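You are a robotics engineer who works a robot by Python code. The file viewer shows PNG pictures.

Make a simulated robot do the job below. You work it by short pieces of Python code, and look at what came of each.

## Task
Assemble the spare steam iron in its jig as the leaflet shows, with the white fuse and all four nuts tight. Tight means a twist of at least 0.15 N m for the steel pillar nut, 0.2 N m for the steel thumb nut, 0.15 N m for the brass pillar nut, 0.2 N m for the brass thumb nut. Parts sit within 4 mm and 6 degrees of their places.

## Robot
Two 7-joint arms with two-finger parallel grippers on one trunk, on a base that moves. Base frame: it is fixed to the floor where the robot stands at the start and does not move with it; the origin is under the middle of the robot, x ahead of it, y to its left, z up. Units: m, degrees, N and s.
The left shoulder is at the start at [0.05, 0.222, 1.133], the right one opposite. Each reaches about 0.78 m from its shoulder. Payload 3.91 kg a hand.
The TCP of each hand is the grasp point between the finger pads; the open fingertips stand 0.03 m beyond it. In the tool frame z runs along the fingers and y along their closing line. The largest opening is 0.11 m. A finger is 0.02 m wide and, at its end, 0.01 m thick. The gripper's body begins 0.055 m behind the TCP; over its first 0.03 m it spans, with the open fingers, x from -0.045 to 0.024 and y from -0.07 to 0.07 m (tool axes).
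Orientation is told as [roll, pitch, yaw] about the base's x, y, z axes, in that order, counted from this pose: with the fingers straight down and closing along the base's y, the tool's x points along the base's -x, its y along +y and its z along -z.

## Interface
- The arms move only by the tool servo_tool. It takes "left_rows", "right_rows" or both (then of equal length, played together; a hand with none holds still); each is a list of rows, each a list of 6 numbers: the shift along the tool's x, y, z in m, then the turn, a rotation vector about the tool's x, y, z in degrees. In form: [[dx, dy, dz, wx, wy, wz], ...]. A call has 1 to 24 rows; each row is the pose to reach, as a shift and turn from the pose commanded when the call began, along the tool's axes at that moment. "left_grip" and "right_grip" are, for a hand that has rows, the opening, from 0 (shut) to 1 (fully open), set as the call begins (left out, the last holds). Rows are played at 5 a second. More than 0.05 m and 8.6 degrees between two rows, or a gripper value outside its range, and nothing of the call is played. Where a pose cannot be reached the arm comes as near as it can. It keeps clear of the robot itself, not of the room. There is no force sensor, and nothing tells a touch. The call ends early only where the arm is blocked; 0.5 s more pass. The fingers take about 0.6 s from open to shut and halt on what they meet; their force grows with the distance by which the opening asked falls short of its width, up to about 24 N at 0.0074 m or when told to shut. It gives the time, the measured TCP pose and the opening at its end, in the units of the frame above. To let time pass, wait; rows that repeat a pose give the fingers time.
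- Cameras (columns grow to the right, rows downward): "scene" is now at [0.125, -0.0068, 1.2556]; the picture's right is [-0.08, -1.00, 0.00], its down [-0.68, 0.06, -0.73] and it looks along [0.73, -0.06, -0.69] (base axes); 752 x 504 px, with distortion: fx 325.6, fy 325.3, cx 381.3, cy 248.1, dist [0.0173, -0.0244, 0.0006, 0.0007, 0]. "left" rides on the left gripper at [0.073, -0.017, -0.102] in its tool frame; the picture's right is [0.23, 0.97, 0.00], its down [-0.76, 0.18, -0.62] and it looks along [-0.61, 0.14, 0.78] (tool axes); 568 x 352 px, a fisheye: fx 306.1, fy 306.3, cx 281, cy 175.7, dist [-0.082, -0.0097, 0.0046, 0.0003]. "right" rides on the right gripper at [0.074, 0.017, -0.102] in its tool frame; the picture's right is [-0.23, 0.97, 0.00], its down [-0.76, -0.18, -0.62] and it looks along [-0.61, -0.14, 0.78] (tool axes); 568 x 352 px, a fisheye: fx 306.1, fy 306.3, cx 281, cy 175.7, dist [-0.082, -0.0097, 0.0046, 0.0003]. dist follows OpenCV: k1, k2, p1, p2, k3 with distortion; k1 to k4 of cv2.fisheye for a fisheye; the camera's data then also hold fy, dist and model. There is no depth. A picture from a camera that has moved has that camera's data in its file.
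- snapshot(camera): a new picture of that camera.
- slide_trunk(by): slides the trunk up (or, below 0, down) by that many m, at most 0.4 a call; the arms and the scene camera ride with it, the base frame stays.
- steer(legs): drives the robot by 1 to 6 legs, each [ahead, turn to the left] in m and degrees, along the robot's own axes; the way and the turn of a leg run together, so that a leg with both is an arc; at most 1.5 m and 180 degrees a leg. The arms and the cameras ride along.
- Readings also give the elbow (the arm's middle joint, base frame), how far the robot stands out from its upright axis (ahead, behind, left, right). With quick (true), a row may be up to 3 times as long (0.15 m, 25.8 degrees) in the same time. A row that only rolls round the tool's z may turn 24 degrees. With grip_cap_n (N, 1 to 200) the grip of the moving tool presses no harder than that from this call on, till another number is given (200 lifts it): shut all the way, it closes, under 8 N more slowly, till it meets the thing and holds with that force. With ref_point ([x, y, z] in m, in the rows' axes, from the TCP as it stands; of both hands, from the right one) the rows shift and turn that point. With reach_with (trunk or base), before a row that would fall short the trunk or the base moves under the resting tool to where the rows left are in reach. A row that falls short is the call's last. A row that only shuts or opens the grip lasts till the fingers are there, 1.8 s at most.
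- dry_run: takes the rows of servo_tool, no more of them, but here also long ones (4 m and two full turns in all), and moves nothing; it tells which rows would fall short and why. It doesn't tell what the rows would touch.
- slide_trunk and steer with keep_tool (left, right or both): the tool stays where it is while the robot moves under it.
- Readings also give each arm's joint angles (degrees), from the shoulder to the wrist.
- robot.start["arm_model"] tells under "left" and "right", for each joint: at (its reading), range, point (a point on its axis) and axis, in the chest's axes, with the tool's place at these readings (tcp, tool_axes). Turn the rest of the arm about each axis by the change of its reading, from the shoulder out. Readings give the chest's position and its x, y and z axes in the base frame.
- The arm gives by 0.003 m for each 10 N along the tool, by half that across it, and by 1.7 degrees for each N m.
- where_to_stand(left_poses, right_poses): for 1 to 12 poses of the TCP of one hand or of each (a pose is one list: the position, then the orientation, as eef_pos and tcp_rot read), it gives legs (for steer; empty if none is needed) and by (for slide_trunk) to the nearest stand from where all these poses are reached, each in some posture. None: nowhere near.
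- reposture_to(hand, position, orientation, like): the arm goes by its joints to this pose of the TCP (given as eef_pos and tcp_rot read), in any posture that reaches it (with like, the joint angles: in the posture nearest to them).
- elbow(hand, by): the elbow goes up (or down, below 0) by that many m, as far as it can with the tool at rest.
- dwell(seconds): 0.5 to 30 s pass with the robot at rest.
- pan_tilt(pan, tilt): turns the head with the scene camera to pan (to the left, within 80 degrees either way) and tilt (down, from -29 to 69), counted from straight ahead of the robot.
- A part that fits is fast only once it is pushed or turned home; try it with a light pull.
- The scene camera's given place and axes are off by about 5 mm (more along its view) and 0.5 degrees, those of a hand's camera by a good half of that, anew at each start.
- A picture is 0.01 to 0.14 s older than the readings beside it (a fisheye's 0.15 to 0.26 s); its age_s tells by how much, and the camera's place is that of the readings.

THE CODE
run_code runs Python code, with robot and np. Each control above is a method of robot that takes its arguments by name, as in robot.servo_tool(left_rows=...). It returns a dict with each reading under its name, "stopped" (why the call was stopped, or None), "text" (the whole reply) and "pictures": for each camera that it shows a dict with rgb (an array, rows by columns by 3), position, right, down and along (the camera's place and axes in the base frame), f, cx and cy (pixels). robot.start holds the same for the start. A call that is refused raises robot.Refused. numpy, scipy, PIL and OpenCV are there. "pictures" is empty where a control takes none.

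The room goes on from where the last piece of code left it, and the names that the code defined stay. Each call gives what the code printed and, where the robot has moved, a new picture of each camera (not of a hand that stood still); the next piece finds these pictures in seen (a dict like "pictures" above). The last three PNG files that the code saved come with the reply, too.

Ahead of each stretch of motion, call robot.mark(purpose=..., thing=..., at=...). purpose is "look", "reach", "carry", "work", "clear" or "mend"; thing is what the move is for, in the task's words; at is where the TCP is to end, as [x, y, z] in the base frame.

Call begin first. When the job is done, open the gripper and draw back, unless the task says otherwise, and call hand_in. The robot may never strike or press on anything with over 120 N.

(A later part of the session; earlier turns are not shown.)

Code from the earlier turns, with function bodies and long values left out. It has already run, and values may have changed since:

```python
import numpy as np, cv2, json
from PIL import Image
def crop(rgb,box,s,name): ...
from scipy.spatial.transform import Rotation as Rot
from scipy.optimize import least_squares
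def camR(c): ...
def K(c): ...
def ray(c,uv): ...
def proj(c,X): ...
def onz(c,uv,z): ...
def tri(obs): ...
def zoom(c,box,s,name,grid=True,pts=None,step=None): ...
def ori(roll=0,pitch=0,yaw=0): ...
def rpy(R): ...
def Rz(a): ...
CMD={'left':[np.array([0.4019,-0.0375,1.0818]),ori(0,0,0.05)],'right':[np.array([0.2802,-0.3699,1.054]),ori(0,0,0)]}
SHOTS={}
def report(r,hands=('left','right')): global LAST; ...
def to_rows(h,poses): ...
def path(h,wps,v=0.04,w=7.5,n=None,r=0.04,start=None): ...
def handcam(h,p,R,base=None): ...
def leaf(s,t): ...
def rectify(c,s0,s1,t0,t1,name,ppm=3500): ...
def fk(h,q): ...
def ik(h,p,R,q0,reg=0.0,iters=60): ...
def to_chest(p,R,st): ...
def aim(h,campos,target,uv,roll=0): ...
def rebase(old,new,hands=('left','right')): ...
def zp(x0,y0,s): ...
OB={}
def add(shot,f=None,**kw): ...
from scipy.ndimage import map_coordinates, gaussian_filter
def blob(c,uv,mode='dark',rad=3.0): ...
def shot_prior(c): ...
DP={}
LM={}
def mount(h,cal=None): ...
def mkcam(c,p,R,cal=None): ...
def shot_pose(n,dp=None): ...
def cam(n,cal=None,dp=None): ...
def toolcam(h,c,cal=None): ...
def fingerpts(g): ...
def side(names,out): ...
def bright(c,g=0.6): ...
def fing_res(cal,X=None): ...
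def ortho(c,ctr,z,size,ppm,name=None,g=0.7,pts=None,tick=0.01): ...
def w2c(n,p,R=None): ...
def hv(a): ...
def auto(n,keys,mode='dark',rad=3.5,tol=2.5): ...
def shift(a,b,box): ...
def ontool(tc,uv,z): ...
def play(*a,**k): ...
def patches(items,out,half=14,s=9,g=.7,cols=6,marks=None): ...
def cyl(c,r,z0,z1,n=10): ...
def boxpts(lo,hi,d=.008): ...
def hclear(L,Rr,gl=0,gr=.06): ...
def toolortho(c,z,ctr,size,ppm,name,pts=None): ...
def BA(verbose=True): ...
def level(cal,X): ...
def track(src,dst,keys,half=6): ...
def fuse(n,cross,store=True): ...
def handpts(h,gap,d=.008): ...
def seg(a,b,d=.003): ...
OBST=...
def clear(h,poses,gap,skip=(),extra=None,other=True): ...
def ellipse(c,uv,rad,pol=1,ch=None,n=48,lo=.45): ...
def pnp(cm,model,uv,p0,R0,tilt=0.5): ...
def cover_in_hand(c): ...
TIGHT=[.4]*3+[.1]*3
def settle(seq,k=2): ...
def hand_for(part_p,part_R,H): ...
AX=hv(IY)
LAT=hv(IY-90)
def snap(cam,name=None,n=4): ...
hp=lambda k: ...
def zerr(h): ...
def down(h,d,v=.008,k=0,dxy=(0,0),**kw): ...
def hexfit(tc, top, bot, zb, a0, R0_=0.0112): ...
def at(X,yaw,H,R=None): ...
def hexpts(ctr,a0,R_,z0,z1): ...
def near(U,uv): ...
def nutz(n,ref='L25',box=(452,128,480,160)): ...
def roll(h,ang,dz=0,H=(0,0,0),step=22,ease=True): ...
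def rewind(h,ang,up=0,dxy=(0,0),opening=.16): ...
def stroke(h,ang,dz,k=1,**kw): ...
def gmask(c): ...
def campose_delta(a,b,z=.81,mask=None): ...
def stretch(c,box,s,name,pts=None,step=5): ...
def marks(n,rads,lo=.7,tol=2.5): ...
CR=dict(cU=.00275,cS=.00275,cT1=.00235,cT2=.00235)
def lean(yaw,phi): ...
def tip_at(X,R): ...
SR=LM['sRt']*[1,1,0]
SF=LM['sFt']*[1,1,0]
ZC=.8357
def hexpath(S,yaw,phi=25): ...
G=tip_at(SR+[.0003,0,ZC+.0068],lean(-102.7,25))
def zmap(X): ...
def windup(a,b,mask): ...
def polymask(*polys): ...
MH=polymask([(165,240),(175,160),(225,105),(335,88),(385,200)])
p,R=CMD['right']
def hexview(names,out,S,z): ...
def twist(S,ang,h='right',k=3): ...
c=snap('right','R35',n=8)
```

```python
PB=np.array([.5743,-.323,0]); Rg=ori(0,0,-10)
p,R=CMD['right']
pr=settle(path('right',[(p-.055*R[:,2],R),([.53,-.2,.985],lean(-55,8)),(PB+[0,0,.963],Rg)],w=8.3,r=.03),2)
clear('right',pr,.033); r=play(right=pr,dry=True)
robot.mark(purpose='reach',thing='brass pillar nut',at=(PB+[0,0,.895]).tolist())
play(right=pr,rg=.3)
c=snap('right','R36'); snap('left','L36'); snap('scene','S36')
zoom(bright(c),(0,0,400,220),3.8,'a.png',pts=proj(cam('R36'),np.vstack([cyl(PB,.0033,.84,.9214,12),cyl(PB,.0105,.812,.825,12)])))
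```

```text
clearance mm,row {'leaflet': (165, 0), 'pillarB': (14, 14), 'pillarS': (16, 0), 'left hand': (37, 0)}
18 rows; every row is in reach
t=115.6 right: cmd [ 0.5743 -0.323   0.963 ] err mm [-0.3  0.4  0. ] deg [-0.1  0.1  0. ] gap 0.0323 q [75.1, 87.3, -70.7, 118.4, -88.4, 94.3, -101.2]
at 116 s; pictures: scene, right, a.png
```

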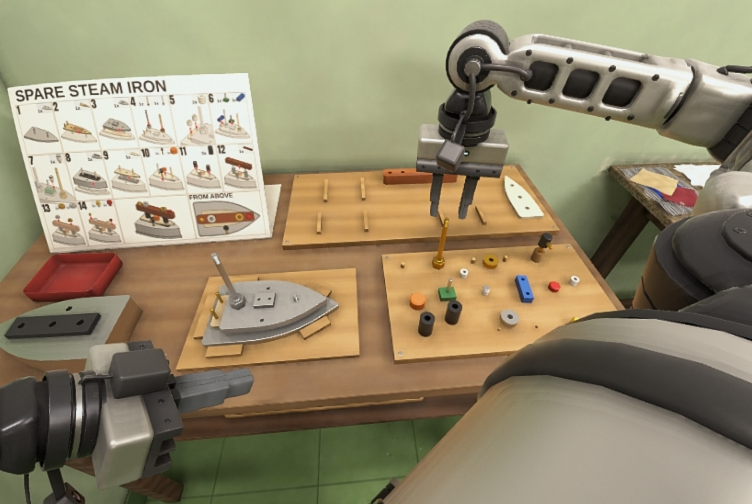

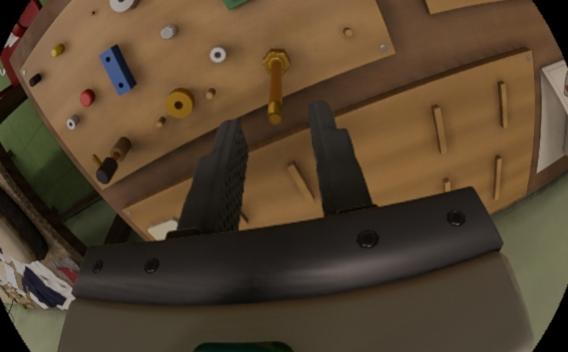

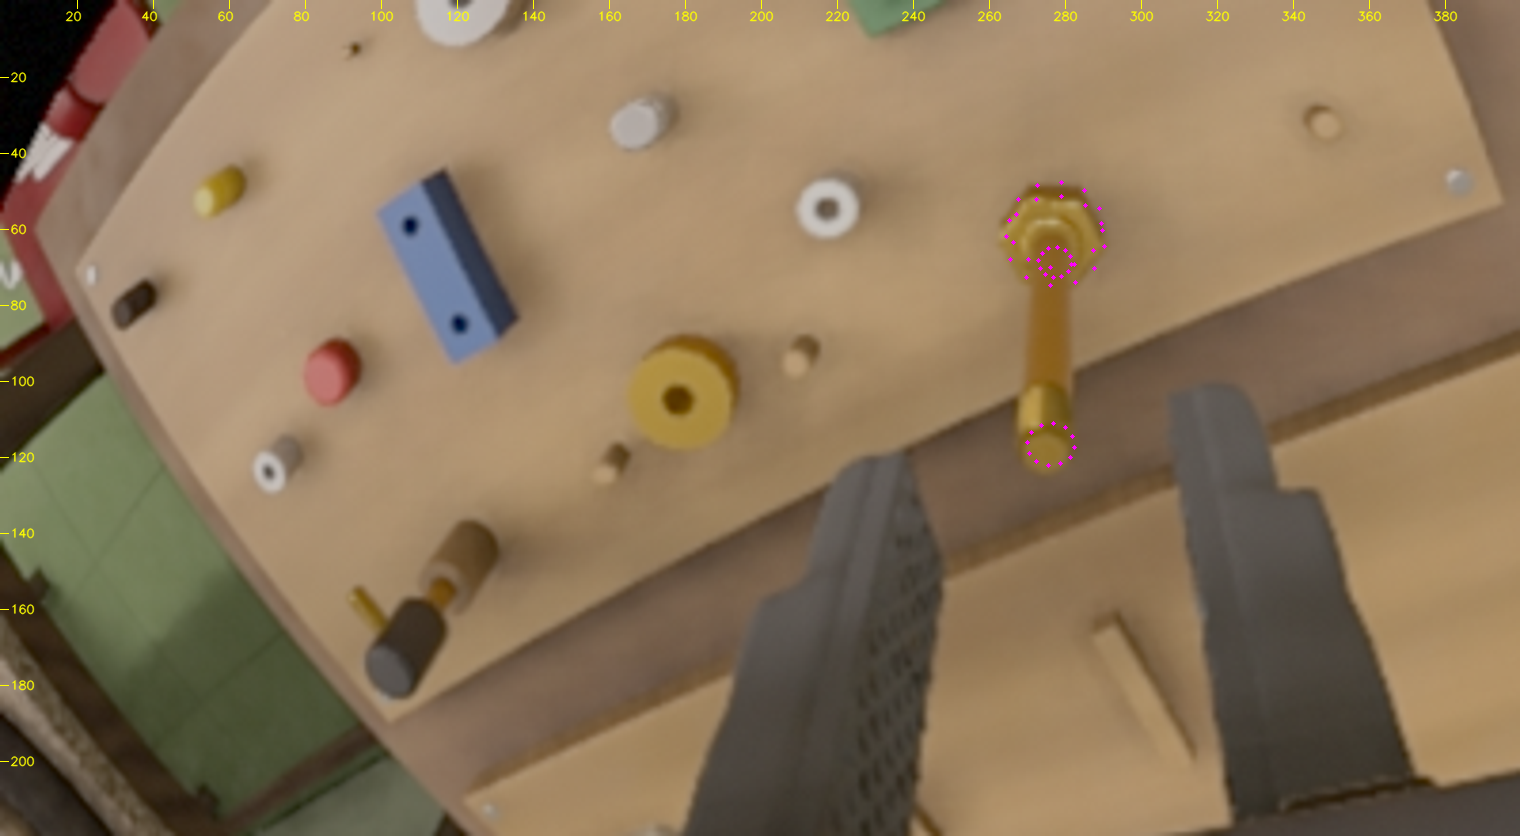

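```python
f=zp(0,0,3.8); add('R36',f,plB=(1045,451),hxB=(1051,241),fuse=(634,126),lamp=(206,203),red=(326,376),vlT=(392,671),vlS=(356,595),fsNR=(491,810))
auto('R36',['nsFL'],rad=5);auto('R36',['thB','bl1','bl2','bead1','bead2'],rad=4)
sd=BA(['R36'])
for k in['plB','hxB','fuse','red','lamp','vlT','vlS','bead1','bead2','bl1','bl2','thB']: print(k,LM[k],np.round(sd[k],1))
PB=(LM['plB']*2+LM['hxB'])/3*[1,1,0]
play(right=path('right',[(PB+[0,0,.895],Rg)],v=.025))
c=snap('right','R37'); print(np.round(proj(cam('R37'),PB+[0,0,.825]),1))
zoom(bright(c),(235,60,315,230),5,'t1.jpg',pts=proj(cam('R37'),np.vstack([cyl(PB,.0033,.84,.9214,12),cyl(PB,.0105,.812,.825,12)])))
play(right=[tuple(CMD['right'])],rg=0)
c=snap('right','R38'); stretch(c,(250,64,302,116),16,'t2.jpg'); side(['t1.jpg','t2.jpg'],'a.png')
```

```text
nsFL [384.3  46.2] [-0.8  1. ]
thB [179.1 104.7] [-1.2  0.1]
bl1 [121.7  84.7] [-1.2  0.1]
bl2 [108.2  58.7] [-0.7  0.2]
bead1 [218.2  53.9] [-1.   0.6]
bead2 [ 71.  123.8] [-0.7  0. ]
left [ 2.75 -2.78 -5.98 -0.2  -0.06 -0.45] +- [0.29 0.28 0.3  0.06 0.06 0.06]
right [-1.92  1.59  0.62 -0.3  -0.08 -0.19] +- [0.22 0.2  0.24 0.05 0.06 0.05]
scene [-1.48  0.8  -4.57 -0.14  0.38 -0.34] +- [0.67 0.71 0.6  0.09 0.08 0.07]
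R36 [-0.08  0.65 -0.27  0.03 -0.02  0.09] rms 0.29 []
plB [ 0.5747 -0.3233  0.9214] [0.4 0.3 0.5]
hxB [ 0.5737 -0.3233  0.8241] [0.5 0.4 0.9]
fuse [ 0.5072 -0.3915  0.8281] [0.4 0.4 0.6]
red [ 0.5132 -0.5109  0.8214] [0.5 0.6 0.7]
lamp [ 0.4443 -0.516   0.8231] [0.5 0.7 0.8]
vlT [ 0.583  -0.5067  0.8709] [0.7 1.  0.9]
vlS [ 0.5625 -0.5077  0.8636] [0.6 0.9 0.9]
bead1 [ 0.5464 -0.3637  0.8242] [0.3 0.3 0.4]
bead2 [ 0.5245 -0.5507  0.8242] [0.5 0.6 0.5]
bl1 [ 0.5251 -0.4592  0.8257] [0.4 0.4 0.5]
bl2 [ 0.495  -0.4567  0.8263] [0.4 0.4 0.5]
thB [ 0.5714 -0.4175  0.8263] [0.4 0.4 0.5]
t=116.8 right: cmd [ 0.5744 -0.3233  0.895 ] err mm [-1.4 -0.5 -0.6] deg [-0.1  0.1 -0.1] gap 0.0323 q [67.0, 86.8, -76.2, 117.7, -95.3, 82.6, -101.0]
[277.3  95.9]
t=117.6 right: cmd [ 0.5744 -0.3233  0.895 ] err mm [-0.5  0.4 -1. ] deg [-0.1  0.1 -0.1] gap 0.0071 q [67.0, 86.9, -76.2, 117.9, -95.3, 82.6, -100.9]
at 118 s; pictures: scene, right, a.png
```

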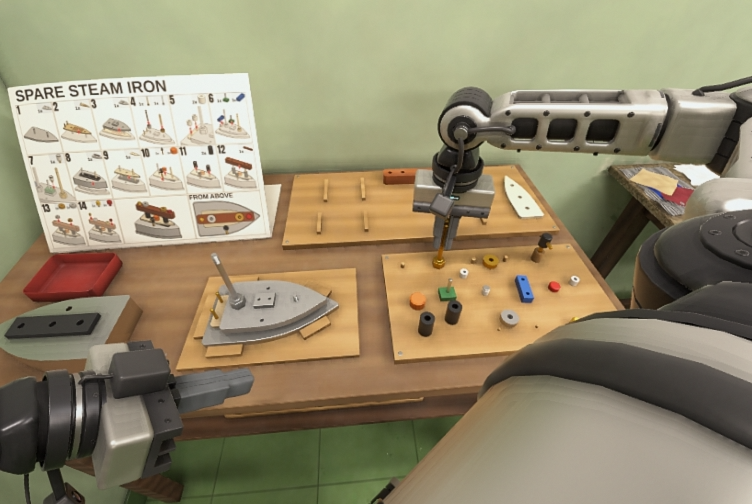

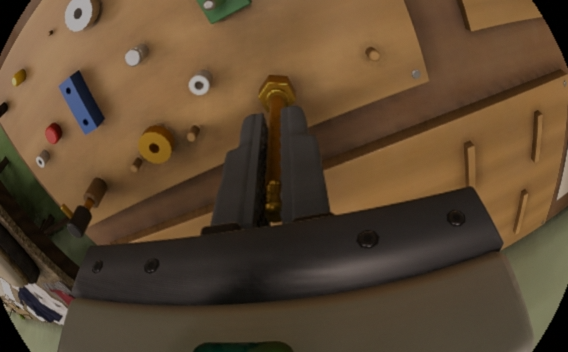

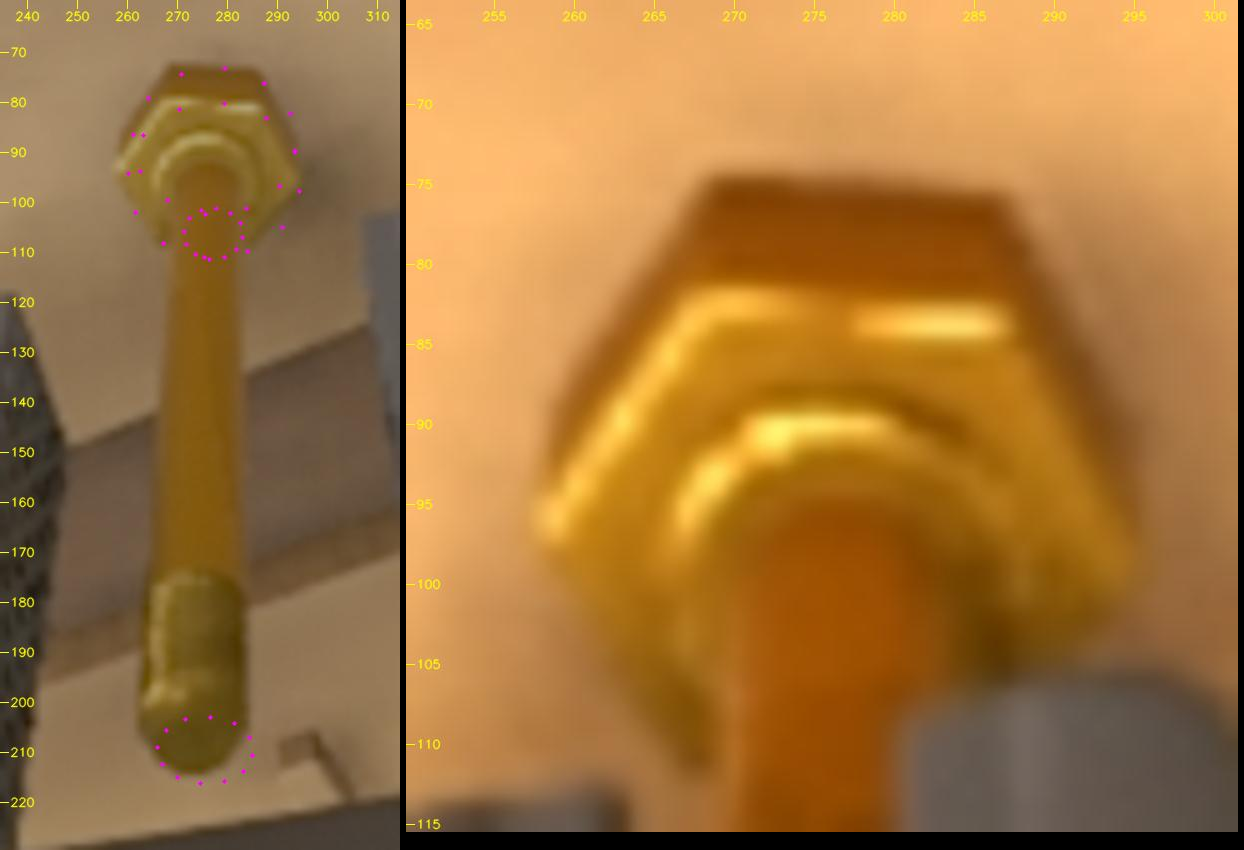

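```python
tc=toolcam('right',c)
hx=hexfit(tc,{-1:(257.6,96.5),0:(267.6,81.5),1:(287.3,82.8),2:(295.5,99)},{0:(268.5,74.4),1:(287,75.7)},.081,-12)
HP_=np.array([hx[0]*1e-3,-.0002,.081]); OBST.pop('pillarB')
p,R=CMD['right']; T_=at(SF+[.0003,0,.8505],83,HP_)
pr=settle(path('right',[(p+[0,0,.05],R),([0.55,-0.24,0.965],ori(0,0,20)),(T_[0]+[0,0,.025],T_[1]),T_],w=8.3,r=.03))
clear('right',pr,.008); r=play(right=pr,dry=True)
robot.mark(purpose='carry',thing='brass pillar nut',at=T_[0].tolist())
play(right=pr)
c=snap('right','R39');l=snap('left','L39'); pe,Re=shot_pose('R39')
HX=hexpts(HP_,hx[3],.0114,.081,.068)
def relock(src,dst,keys=('bA','bB','bC','bD','jNR','jNL','jFL','fbNL','fsNL','lfC')):
    DP[dst]=DP[src].copy(); SHOTS[dst]['prior']=SHOTS[src]['prior']; track(src,dst,keys)
    ks=[k for s_,k in OB if s_==dst]; d0=DP[src].copy()
    U0=proj(cam(src),[LM[k] for k in ks])+np.array([OB[(dst,k)]-OB[(src,k)] for k in ks])
    s=least_squares(lambda d:np.r_[(proj(cam(dst,None,d),[LM[k] for k in ks])-U0).ravel()/.15,(d-d0)/np.array(TIGHT)],d0); DP[dst]=s.x
relock('L24','L39')
zoom(l,(355,95,425,180),11,'a.png',pts=proj(cam('L39'),np.vstack([HX@Re.T+pe,cyl(SF,.0028,.8355,.8469)])))
zoom(bright(c),(120,0,450,240),4,'b.png',pts=proj(cam('R39'),np.vstack([HX@Re.T+pe,[LM[k] for k in['cS','cU','bA','bB','bC','bD','jNL','jFL']]])))
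```

```text
hex x,y,R,ang,h [ -0.66  -0.18  11.57 -12.7   13.16] [-0.3 -0.1  0.2  0.2  0.1  0.2  0.1 -0.3  0.   0.1 -0.1 -0.1]
clearance mm,row {'leaflet': (190, 14), 'pillarS': (58, 14), 'left hand': (68, 14)}
17 rows; every row is in reach
t=121.1 right: cmd [ 0.4852 -0.0833  0.9315] err mm [-0.7 -1.1 -1.1] deg [0.4 0.1 0. ] gap 0.0071 q [79.5, 40.8, -79.0, 108.8, -96.1, 96.0, -158.1]
at 121 s; pictures: scene, right, a.png, b.png
```

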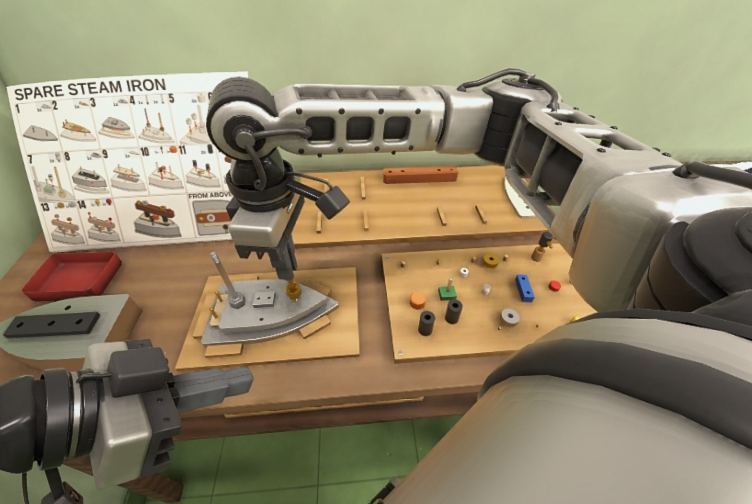

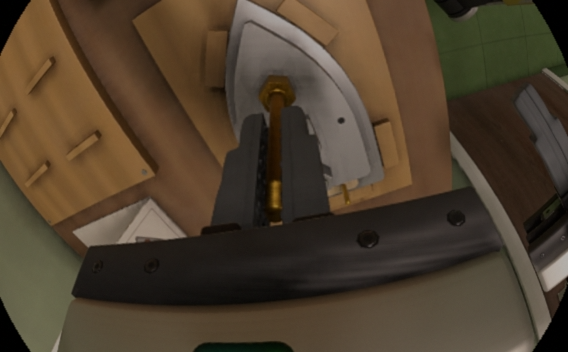

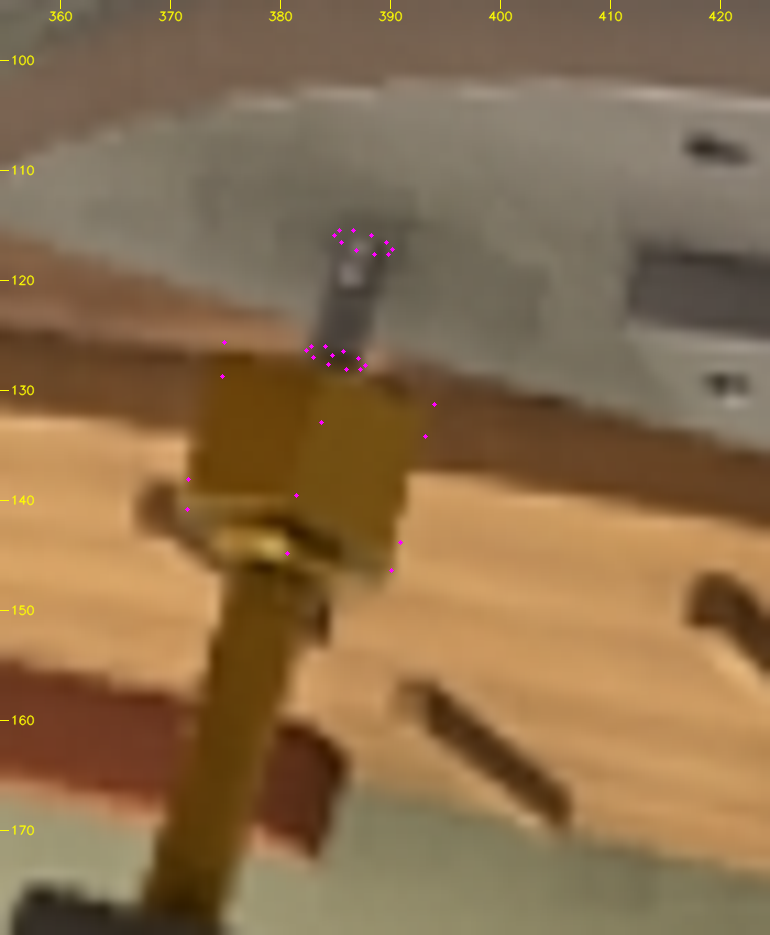

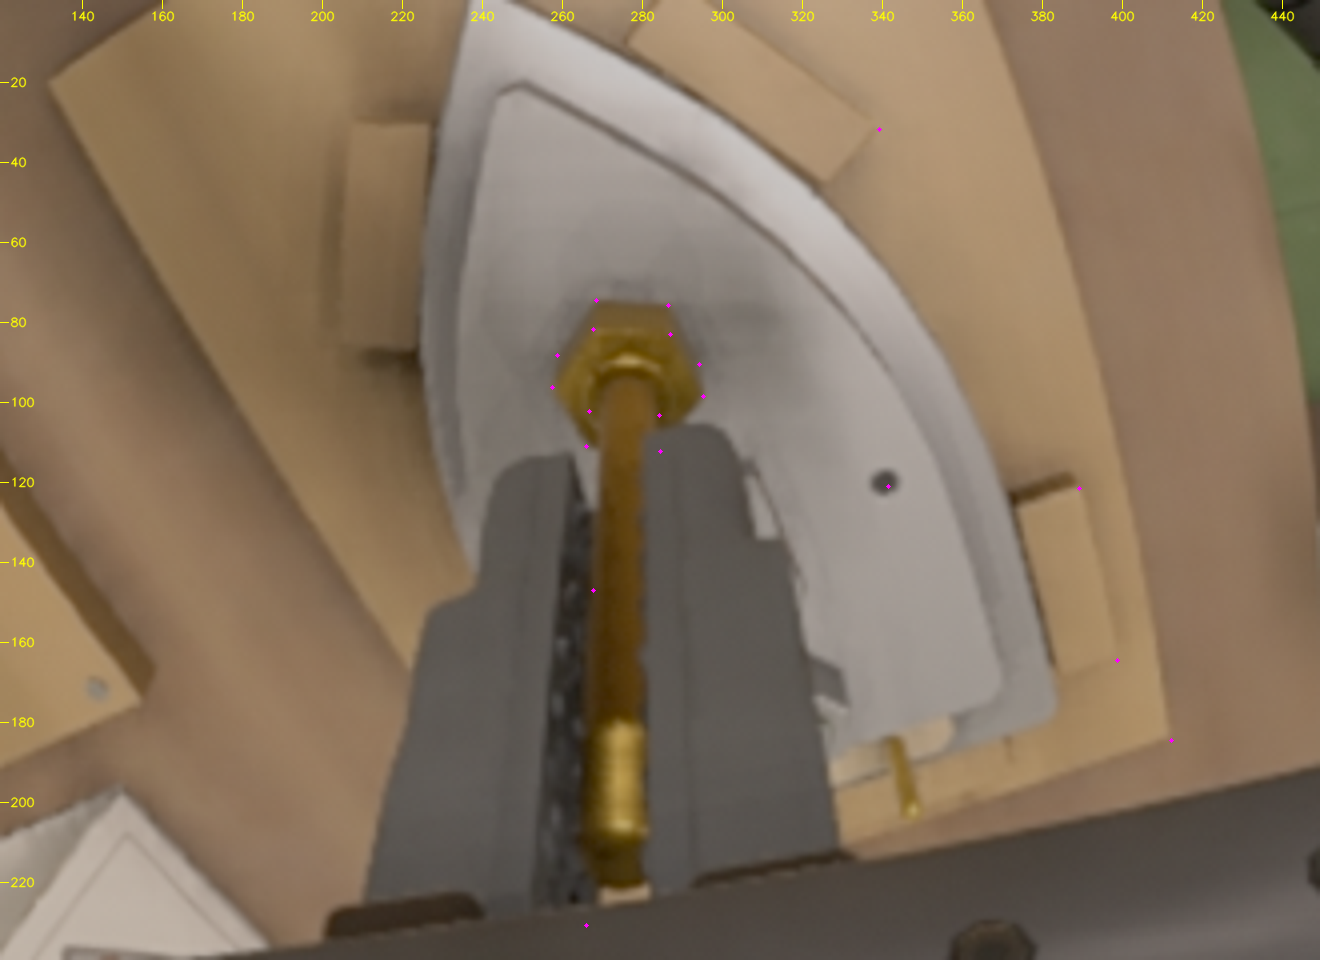

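```python
robot.mark(purpose='work',thing='brass pillar nut',at=(CMD['right'][0]-[0,0,.012]).tolist())
down('right',.0105,v=.004,dxy=(.0008,.0003),k=1)
l=snap('left','L40'); zoom(l,(362,105,407,160),9,'t0.jpg')
if zerr('right')<3.5:
    pr=roll('right',320,.0014,step=23); clear('right',pr,.008)
    play(right=settle(pr,1)); l=snap('left','L41'); zoom(l,(362,105,407,160),9,'t1.jpg'); side(['t0.jpg','t1.jpg'],'a.png')
else: side(['t0.jpg'],'a.png')
```

```text
t=122.2 right: cmd [ 0.486 -0.083  0.921] err mm [-1.3  0.1  0.8] deg [ 0.4  0.1 -0.1] gap 0.0077 q [78.5, 40.7, -79.7, 108.6, -97.4, 94.9, -158.4]
clearance mm,row {'leaflet': (176, 9), 'pillarS': (30, 13), 'left hand': (50, 4)}
t=125.7 right: cmd [ 0.486  -0.083   0.9196] err mm [-0.3  0.9  1.3] deg [ 0.1  0.1 -0. ] gap 0.0073 q [67.5, 38.0, -66.4, 108.4, -104.2, 103.7, 159.9]
at 126 s; pictures: scene, right, a.png
```

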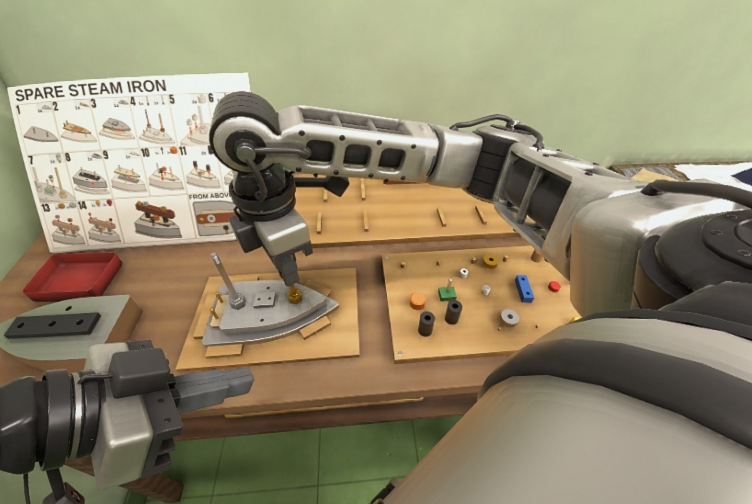

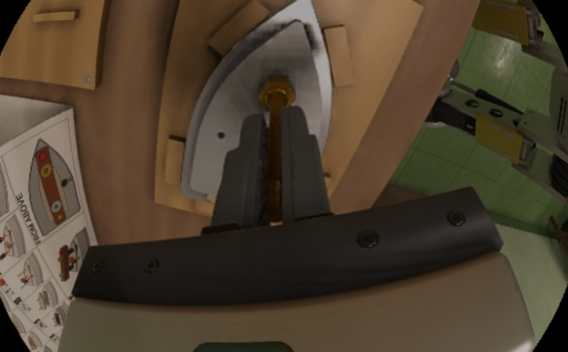

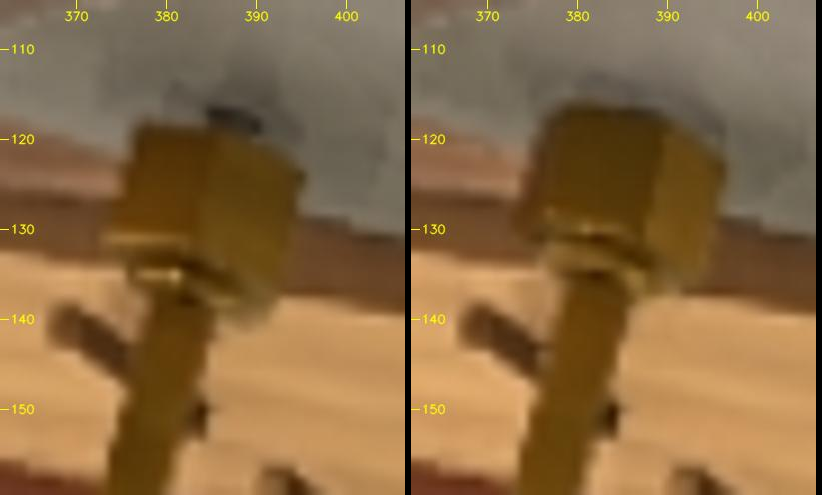

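```python
for i in range(3):
    rewind('right',322,up=.001 if i==0 else .0005,dxy=(-.0003,.0003) if i==0 else (0,0))
    stroke('right',322,.0011)
    l=snap('left',f'L42{i}');c=snap('right',f'R42{i}')
    if zerr('right')>3: break
def rodtop(n,S,box=None):
    pass
names=['L41']+[f'L42{j}' for j in range(i+1)]
for j,n in enumerate(names):
    DP[n]=DP['L39'];SHOTS[n]['prior']=SHOTS['L39']['prior']
    zoom(SHOTS[n],(366,106,404,146),10,f't{j}.jpg',pts=proj(cam(n),np.vstack([cyl(SF,.0108,ZC,ZC+.013,14)])),step=5)
side([f't{j}.jpg' for j in range(len(names))],'a.png')
```

```text
t=129.4 right: cmd [ 0.4857 -0.0827  0.9206] err mm [-0.2  0.8 -0.8] deg [0.3 0.4 0. ] gap 0.0172 q [80.9, 40.7, -82.5, 108.2, -95.7, 93.3, -160.2]
t=133.2 right: cmd [ 0.4857 -0.0827  0.9195] err mm [-0.7  2.1  0.6] deg [ 0.   0.1 -0.1] gap 0.0073 q [67.4, 37.9, -66.8, 108.2, -104.4, 103.4, 160.0]
t=137.1 right: cmd [ 0.4857 -0.0827  0.92  ] err mm [-0.4  2.4  0.1] deg [ 0.1 -0.1  0.3] gap 0.0172 q [79.1, 40.4, -81.5, 108.2, -97.5, 93.8, -160.6]
t=141.0 right: cmd [ 0.4857 -0.0827  0.9189] err mm [-0.1  1.  -0.1] deg [-0.1 -0.1 -0.4] gap 0.0075 q [68.2, 38.0, -67.4, 108.2, -103.8, 103.3, 160.5]
t=145.0 right: cmd [ 0.4857 -0.0827  0.9194] err mm [-0.1  0.4  1. ] deg [ 0.1  0.1 -0.1] gap 0.0173 q [79.8, 40.5, -81.9, 108.1, -96.9, 93.7, -160.2]
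t=149.3 right: cmd [ 0.4857 -0.0827  0.9183] err mm [-1.5  0.7  0.8] deg [-0.1  0.  -0.1] gap 0.0072 q [67.9, 38.0, -67.6, 108.2, -104.1, 102.9, 160.1]
at 149 s; pictures: scene, a.png
```

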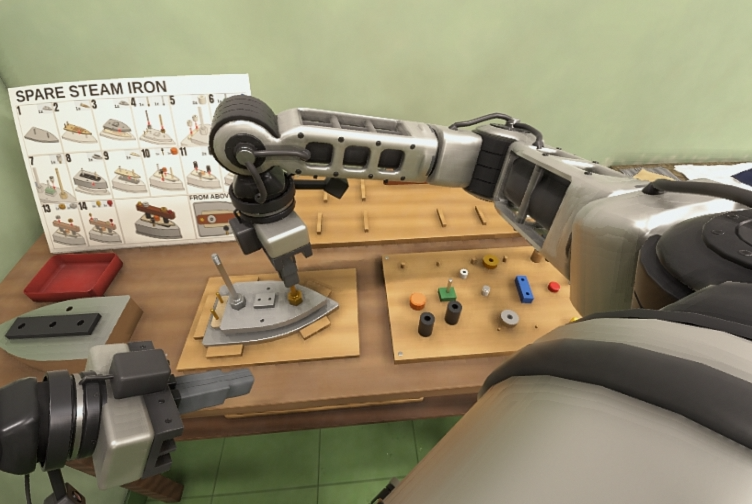

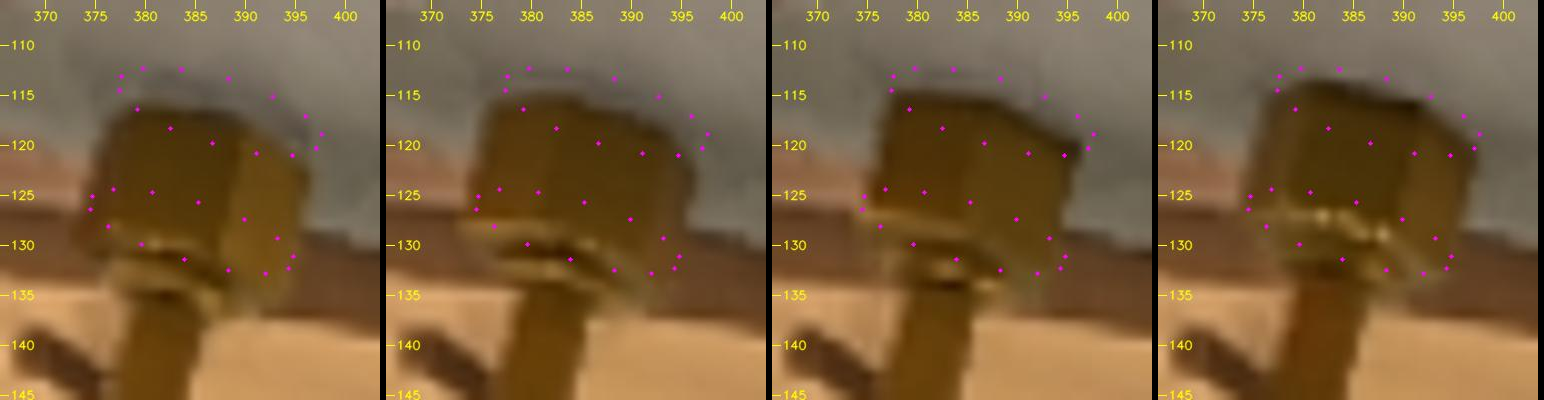

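```python
def hexangle(c,zb):
    im=c['f32']; g=(im[...,0]-im[...,2])/(im.sum(2)+1); tc=toolcam('right',c)
    an=np.radians(np.arange(165,376,5)); ctr=np.array([276.5,92.]); rr=np.arange(9,26,.1)
    v=map_coordinates(g,[ctr[1]+np.outer(np.sin(an),rr),ctr[0]+np.outer(np.cos(an),rr)],order=1)
    r=np.array([rr[np.where(x>(x[:30].mean()+x[-15:].mean())/2)[0].max()] for x in v])
    from scipy.spatial import ConvexHull
    D=np.c_[np.cos(an),np.sin(an)]
    def f(x):
        U=proj(tc,hexpts(x[:2]*1e-3,x[2],.0113,zb,zb-.013))-ctr; E=ConvexHull(U).equations
        t=-E[:,2][None]/(D@E[:,:2].T); t[t<0]=1e3; return t.min(1)-r
    s=min((least_squares(f,[0,0,a],loss='soft_l1',f_scale=.4,diff_step=None) for a in(0,15,30,45)),key=lambda s:s.cost)
    return np.round([s.x[0],s.x[1],s.x[2]%60,np.sqrt(np.mean(s.fun**2))],1)
rewind('right',322,up=.0005); stroke('right',322,.001)
l=snap('left','L43');c=snap('right','R43')
for n in['R39','R420','R421','R422','R43']: print(n,hexangle(SHOTS[n],.081))
for j,n in enumerate(['L422','L43']):
    DP[n]=DP['L39'];SHOTS[n]['prior']=SHOTS['L39']['prior']
    zoom(SHOTS[n],(366,106,404,146),10,f't{j}.jpg',pts=proj(cam(n),np.vstack([cyl(SF,.0108,ZC,ZC+.013,14)])),step=5)
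side(['t0.jpg','t1.jpg'],'a.png')
```

```text
t=153.2 right: cmd [ 0.4857 -0.0827  0.9188] err mm [-1.   0.8  0.5] deg [-0.1  0.3  0.2] gap 0.017 q [79.3, 40.5, -81.6, 108.0, -97.1, 93.7, -160.7]
t=157.0 right: cmd [ 0.4857 -0.0827  0.9178] err mm [ 0.6 -0.6  1.1] deg [0.1 0.1 0.1] gap 0.0073 q [68.3, 38.3, -67.8, 108.3, -103.7, 102.7, 159.9]
R39 [-1.8 -0.4 48.6  1.1]
R420 [-0.3 -0.3  6.6  0.6]
R421 [-0.3 -0.4 28.3  0.8]
R422 [-0.3 -0.2 53.3  1. ]
R43 [-0.6 -0.3  3.7  0.7]
at 157 s; pictures: scene, a.png
```

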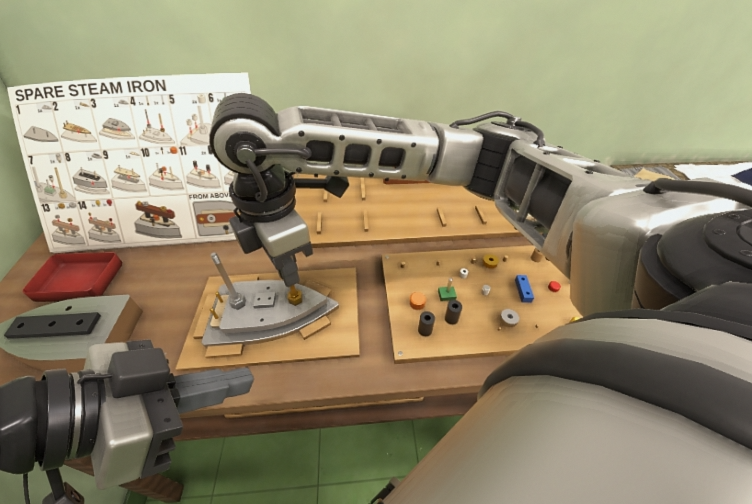

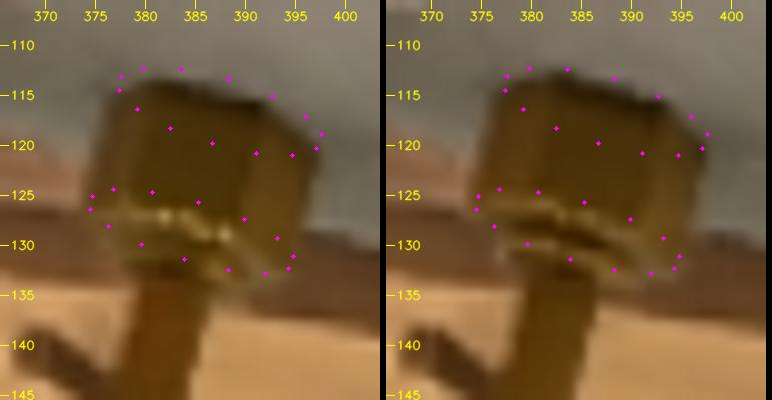

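```python
OBST['pillarB']=seg(SF+[0,0,.85],SF+[0,0,.9455])
p,R=CMD['right']; yw=rpy(R)[2]-3.7+180; d=(yw-rpy(R)[2])%360; print(yw,d)
first=[(p,R)]+roll('right',-(d-24),0,step=23,ease=False)
G=tip_at(SF+[.0003,0,ZC+.0068],lean(yw,25)); M=tip_at(SF+[0,0,ZC+.032],lean(yw-3,23))
pr=settle(first+path('right',[M,G],v=.018,w=7.5,r=.012,start=first[-1]),3)
o=clear('right',pr,.028); r=play(right=pr,dry=True)
if min(v[0] for v in o.values())>9 and 'every row' in r['text']:
    robot.mark(purpose='reach',thing='brass pillar nut',at=G[0].tolist())
    play(right=pr,rg=.255)
    c=snap('right','R44',n=8); hexview(['R44'],'a.png',SF,ZC+.013)
```

```text
299.3 176.29999999999998
clearance mm,row {'leaflet': (166, 15), 'pillarS': (28, 2), 'pillarB': (12, 10), 'left hand': (68, 4)}
19 rows; every row is in reach
t=161.2 right: cmd [ 0.4917 -0.0937  0.8697] err mm [0.  0.8 0.8] deg [-0.   0.1 -0.3] gap 0.0286 q [59.5, 54.8, -70.2, 111.2, -95.7, 68.8, -30.2]
at 161 s; pictures: scene, right, a.png
```

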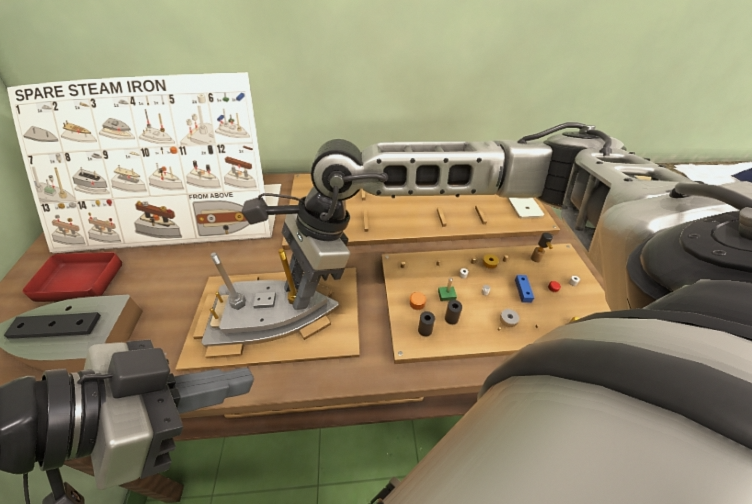

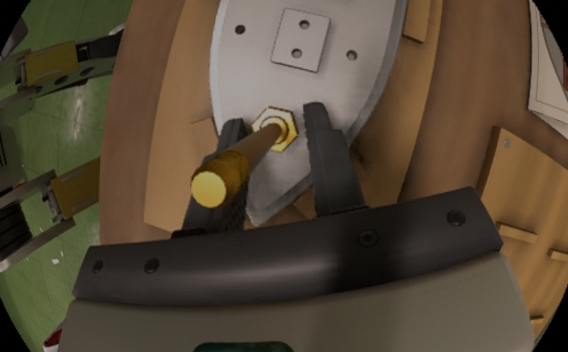

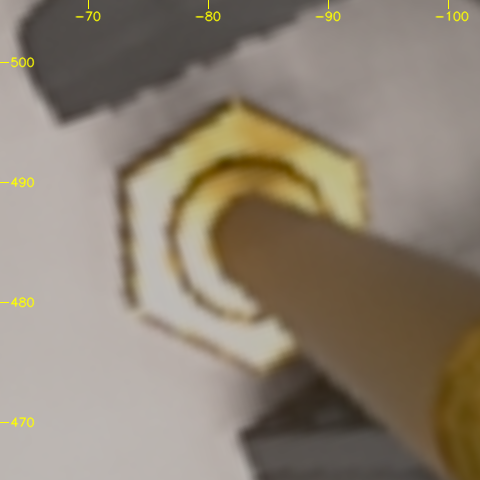

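```python
robot.mark(purpose='work',thing='brass pillar nut',at=G[0].tolist())
p,R=CMD['right']
play(right=settle([(p,R)]+roll('right',5,0,H=R.T@(SF+[.0003,0,ZC]-p),step=2.5,ease=False),3),rg=0)
c=snap('right','R45',n=8); x=windup(SHOTS['R44'],c,MH)
hexview(['R44','R45'],'a.png',SF,ZC+.013)
```

```text
t=163.4 right: cmd [ 0.4907 -0.0942  0.8697] err mm [-0.1 -0.1  0. ] deg [0.1 0.2 0.2] gap 0.02 q [59.0, 55.5, -70.1, 112.8, -97.9, 67.8, -24.3]
shift mm [ 0.1  -0.03  0.11] turn deg [-0.054  0.207  0.406] about tool z 0.279 | 0.24 N m 3032 rms 1.68
at 163 s; pictures: scene, right, a.png
```

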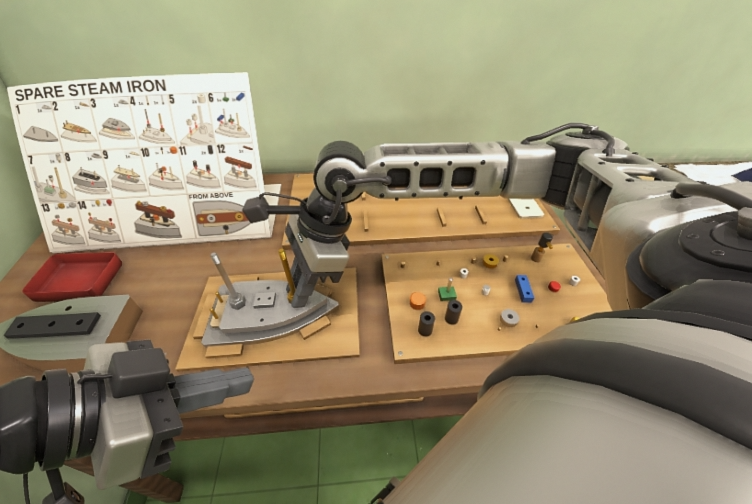

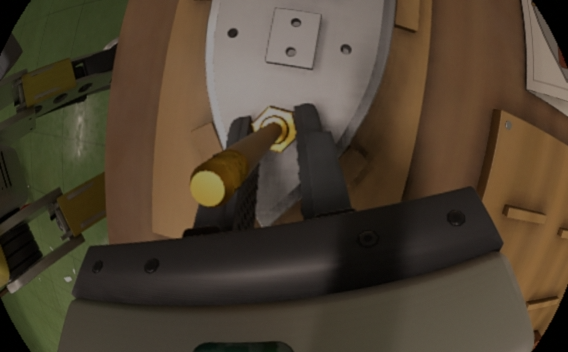

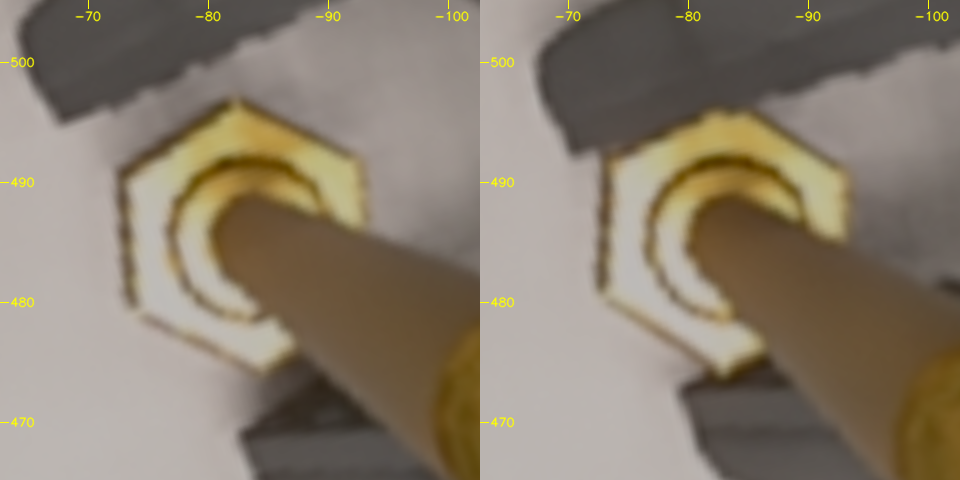

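```python
twist(SF+[.0003,0,ZC],4)
a=snap('right','R46',n=8); x=windup(SHOTS['R44'],a,MH)
if x[5]>.45:
    robot.mark(purpose='clear',thing='brass pillar nut',at=(CMD['right'][0]+[0.01,-.02,.05]).tolist())
    play(right=[tuple(CMD['right'])]*3,rg=.255)
    c=snap('right','R47',n=8); x=windup(c,a,MH); hexview(['R45','R46','R47'],'a.png',SF,ZC+.013)
    snap('left','L47')
```

```text
t=164.5 right: cmd [ 0.4899 -0.0945  0.8697] err mm [ 0.4  0.4 -0.5] deg [-0.1  0.3  0.4] gap 0.0199 q [60.2, 56.1, -71.8, 114.3, -99.5, 66.5, -19.0]
shift mm [0.17 0.04 0.22] turn deg [-0.257  0.173  0.685] about tool z 0.515 | 0.40 N m 3032 rms 2.06
t=166.5 right: cmd [ 0.4899 -0.0945  0.8697] err mm [-0.2 -0.5  0.9] deg [-0.   0.3  0. ] gap 0.0276 q [60.1, 56.3, -71.7, 114.5, -99.7, 66.4, -18.4]
shift mm [ 0.13 -0.42 -1.61] turn deg [-0.136  0.072  0.462] about tool z 0.370 | 0.27 N m 3620 rms 1.61
at 167 s; pictures: scene, right, a.png
```

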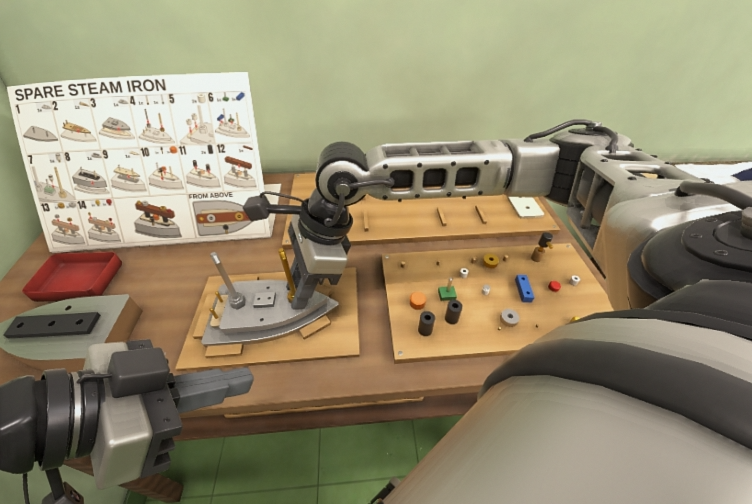

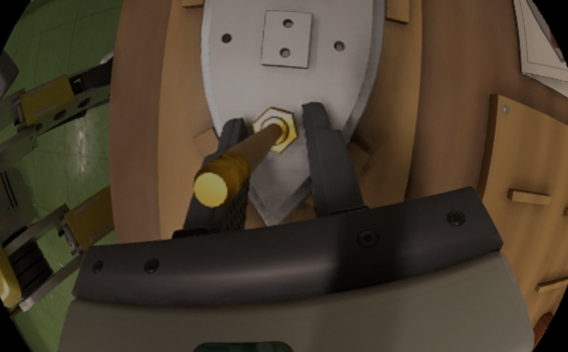

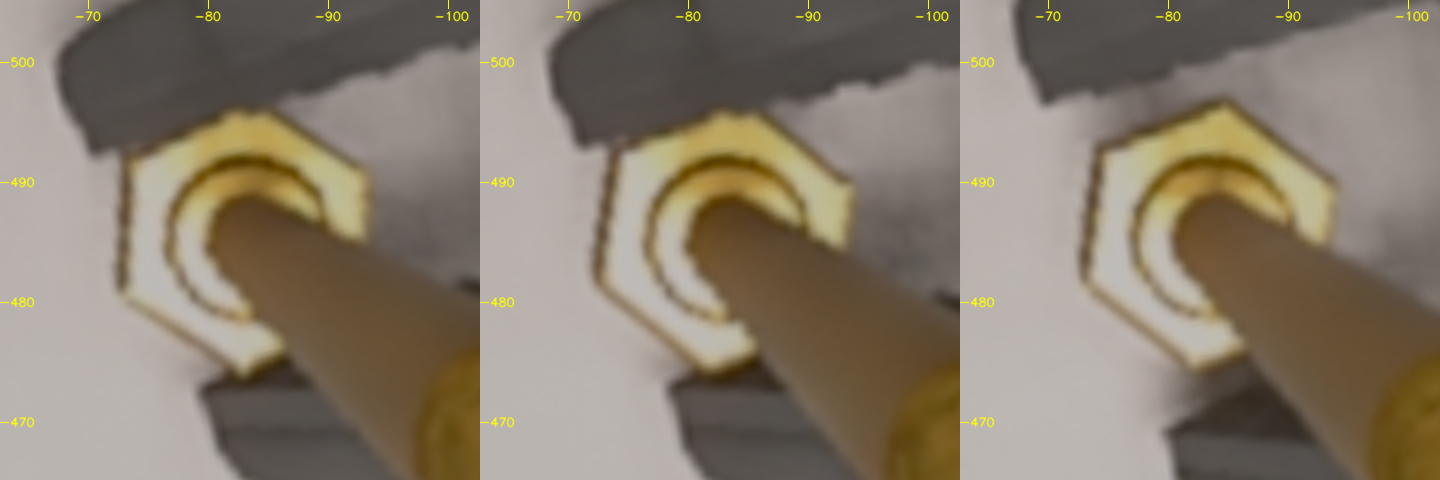

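```python
def cylpts(c,r,z0,z1,d=.003):
    n=max(6,int(2*np.pi*r/d)); an=np.arange(n)*2*np.pi/n
    ring=np.c_[np.cos(an),np.sin(an),np.zeros(n)]
    return np.vstack([ring*r+[c[0],c[1],z] for z in np.linspace(z0,z1,max(2,int((z1-z0)/d)+1))]+[ring*q+[c[0],c[1],z1] for q in np.arange(0,r,d)])
ZB=.8123
for k,(c_,r_,z_) in dict(bead1=(LM['bead1'],.0065,.8243),bead2=(LM['bead2'],.0065,.8243),fuse=(LM['fuse'],.0055,.828),red=(LM['red'],.009,.8215),lamp=(LM['lamp'],.006,.824),dial=(LM['dial'],.013,.826),spA=(LM['spA'],.011,.848),spB=(LM['spB'],.011,.848),thS=(LM['thS'],.014,.8265),thB=(LM['thB'],.014,.8265),valve=(LM['vlT'],.008,.871),tstat=(LM['tsT'],.003,.8555),bfuse=((.442,-.573),.0055,.828)).items(): OBST[k]=cylpts(c_,r_,ZB,z_)
OBST['valve']=np.vstack([OBST['valve'],seg(LM['vlS'],LM['vlS']*[0,0,1]+LM['vlT']*[1,1,0])])
OBST['tstat']=np.vstack([OBST['tstat'],boxpts([.4935,-.339,ZB],[.515,-.3135,.8225],.003)])
OBST['block']=boxpts([.486,-.467,ZB],[.534,-.449,.826],.003)
OBST['pillarS']=cylpts(SR,.0037,.85,.9455);OBST['pillarB']=cylpts(SF,.0037,.85,.9455)
OBST['shell']=boxpts([.39,.17,.8],[.50,.37,.848],.01)
_clear=clear
def clear(h,poses,gap,skip=(),extra=None,other=True,show=25):
    import io,contextlib
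    with contextlib.redirect_stdout(io.StringIO()): o=_clear(h,poses,gap,skip,extra,other)
    print('clearance mm,row',{k:v for k,v in o.items() if v[0]<show}); return min(v[0] for v in o.values())
for n in['R32','R35']:
    c=SHOTS[n]
    for k in['pN','pF']:
        p=proj(cam(n),LM[k]); q=ellipse(c,p,3.3,pol=-1,ch=(0,0,1)); print(n,k,np.round(q-p,2)); OB[(n,k)]=q
    auto(n,['fsNL'],rad=6,tol=4); SHOTS[n]['sig']=[.5,.5,1.2,.12,.12,.12]
marks('R35',dict(cU=.00275,cS=.00275),tol=4)
for n in['R44','R47']: marks(n,CR,tol=4); auto(n,['fsNL'],rad=6,tol=4); SHOTS[n]['sig']=[.5,.5,1.2,.12,.12,.12]
sd=BA(['R32','R35','R44','R47'])
for k in['cU','cS','cT1','cT2','pN','pF','sRt','sFt']: print(k,LM[k],np.round(sd[k],1))
RB=lean(-87,-17)
B1=LM['bead1']*[1,1,0]; Hv=tip_at(B1+[0,0,ZB+.032],RB)
p,R=CMD['right']
pr=settle(path('right',[(p-.04*R[:,2],R),([.53,-.22,.925],lean(-78,5)),(Hv[0]+[0,0,.02],RB),Hv],w=8,r=.03),2)
clear('right',pr,.026); r=play(right=pr,dry=True)
```

```text
R32 pN [-0.58 -0.99]
R32 pF [-0.35 -0.81]
fsNL [509.1  97.8] [-0.4 -0.4]
R35 pN [0.13 0.02]
R35 pF [ 1.61 -1.01]
fsNL [500.1  59.4] [-1.2 -0.8]
cU [364.5 156.4] [ 0.05 -1.5 ]
cS [275.2 219.8] [ 0.47 -2.6 ]
cU [351.1  54.5] [0.26 0.47]
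cS [239.8  29. ] [-0.21  0.09]
cT1 [303.7  24. ] [0.4  0.23]
cT2 [296.   52.7] [0.36 0.4 ]
fsNL [505.8 143.3] [ 0.7 -0.8]
cU [339.2  43.2] [-0.36  2.65]
cS [225.9  35.6] [0.21 2.23]
cT1 [287.4  20.5] [0.05 2.6 ]
cT2 [284.5  49.8] [0.13 2.75]
fsNL [506.8 108.5] [-1.   0.4]
left [ 2.85 -2.84 -6.04 -0.21 -0.07 -0.46] +- [0.29 0.28 0.29 0.06 0.06 0.06]
right [-1.78  1.6   0.51 -0.31 -0.1  -0.18] +- [0.22 0.18 0.24 0.05 0.06 0.05]
scene [-1.46  0.96 -4.68 -0.12  0.37 -0.35] +- [0.67 0.7  0.59 0.09 0.08 0.07]
R32 [ 0.13 -0.47 -0.08 -0.   -0.01  0.06] rms 0.13 []
R35 [-0.36 -0.33  1.37 -0.07  0.   -0.02] rms 0.74 [('pN', [0.9, -1.0])]
R44 [-0.19  0.   -0.52 -0.03  0.01 -0.13] rms 0.20 []
R47 [-0.06  0.93  1.11  0.02 -0.01 -0.1 ] rms 0.16 []
cU [ 0.5106 -0.0344  0.8356] [0.2 0.2 0.4]
cS [ 0.4507 -0.0375  0.8358] [0.2 0.2 0.4]
cT1 [ 0.4832 -0.028   0.8436] [0.2 0.2 0.3]
cT2 [ 0.4841 -0.0439  0.8435] [0.2 0.2 0.4]
pN [0.4633 0.0355 0.8484] [0.2 0.2 0.3]
pF [0.4933 0.0373 0.8484] [0.2 0.2 0.3]
sRt [0.4807 0.0038 0.8471] [0.3 0.2 0.3]
sFt [ 0.4852 -0.0827  0.8471] [0.3 0.3 0.3]
clearance mm,row {'pillarB': (9, 0), 'bead1': (20, 9), 'tstat': (18, 7)}
12 rows; every row is in reach
at 167 s; pictures: scene
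```

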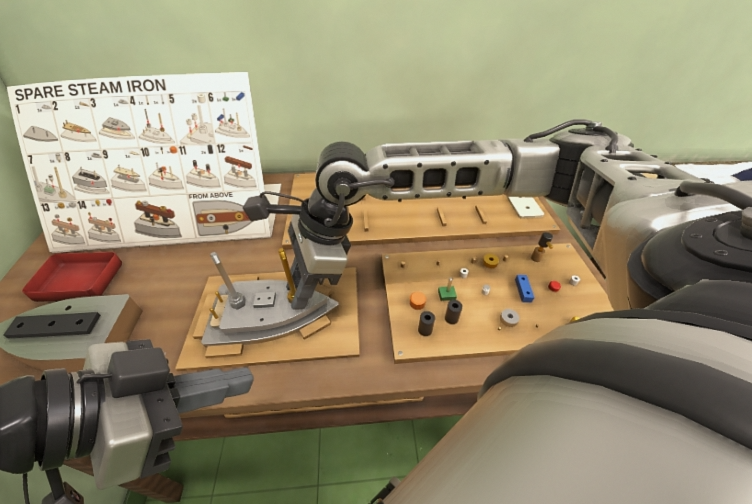

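```python
OB.pop(('R35','pN'))
robot.mark(purpose='reach',thing='first white bead',at=tip_at(B1+[0,0,ZB+.0055],RB)[0].tolist())
play(right=pr,rg=.22)
c=snap('right','R48')
def cmdcam(c): return mkcam(c,*c['tcp'])
def findtop(c,X,r,pol=1,ch=None,lo=.5,cm=None):
    cm=cm or cmdcam(c); p=proj(cm,X); rpx=r/np.linalg.norm(X-cm['position'])*306*.9
    b=blob(c,p,rad=rpx*1.8) if pol==1 and ch is None else p
    q=ellipse(c,b,rpx,pol=pol,ch=ch,lo=lo); Y=onz(cm,q,X[2]); print('seen',np.round(q,1),'off mm',np.round((Y-X)*1e3,2)); return Y,q
Y,q=findtop(c,LM['bead1'],.0024)
zoom(bright(c),(190,40,370,190),6,'a.png',pts=np.vstack([[q],proj(cmdcam(c),cyl(Y,.0065,ZB,.8243,14))]))
```

```text
t=169.1 right: cmd [ 0.546 -0.355  0.873] err mm [-1.   0.7  1.6] deg [ 0.3  0.3 -0.1] gap 0.0247 q [60.0, 83.7, -74.4, 122.7, -104.8, 95.9, -15.5]
seen [274.3 102.6] off mm [ 0.07 -1.45  0.  ]
at 169 s; pictures: scene, right, a.png
```

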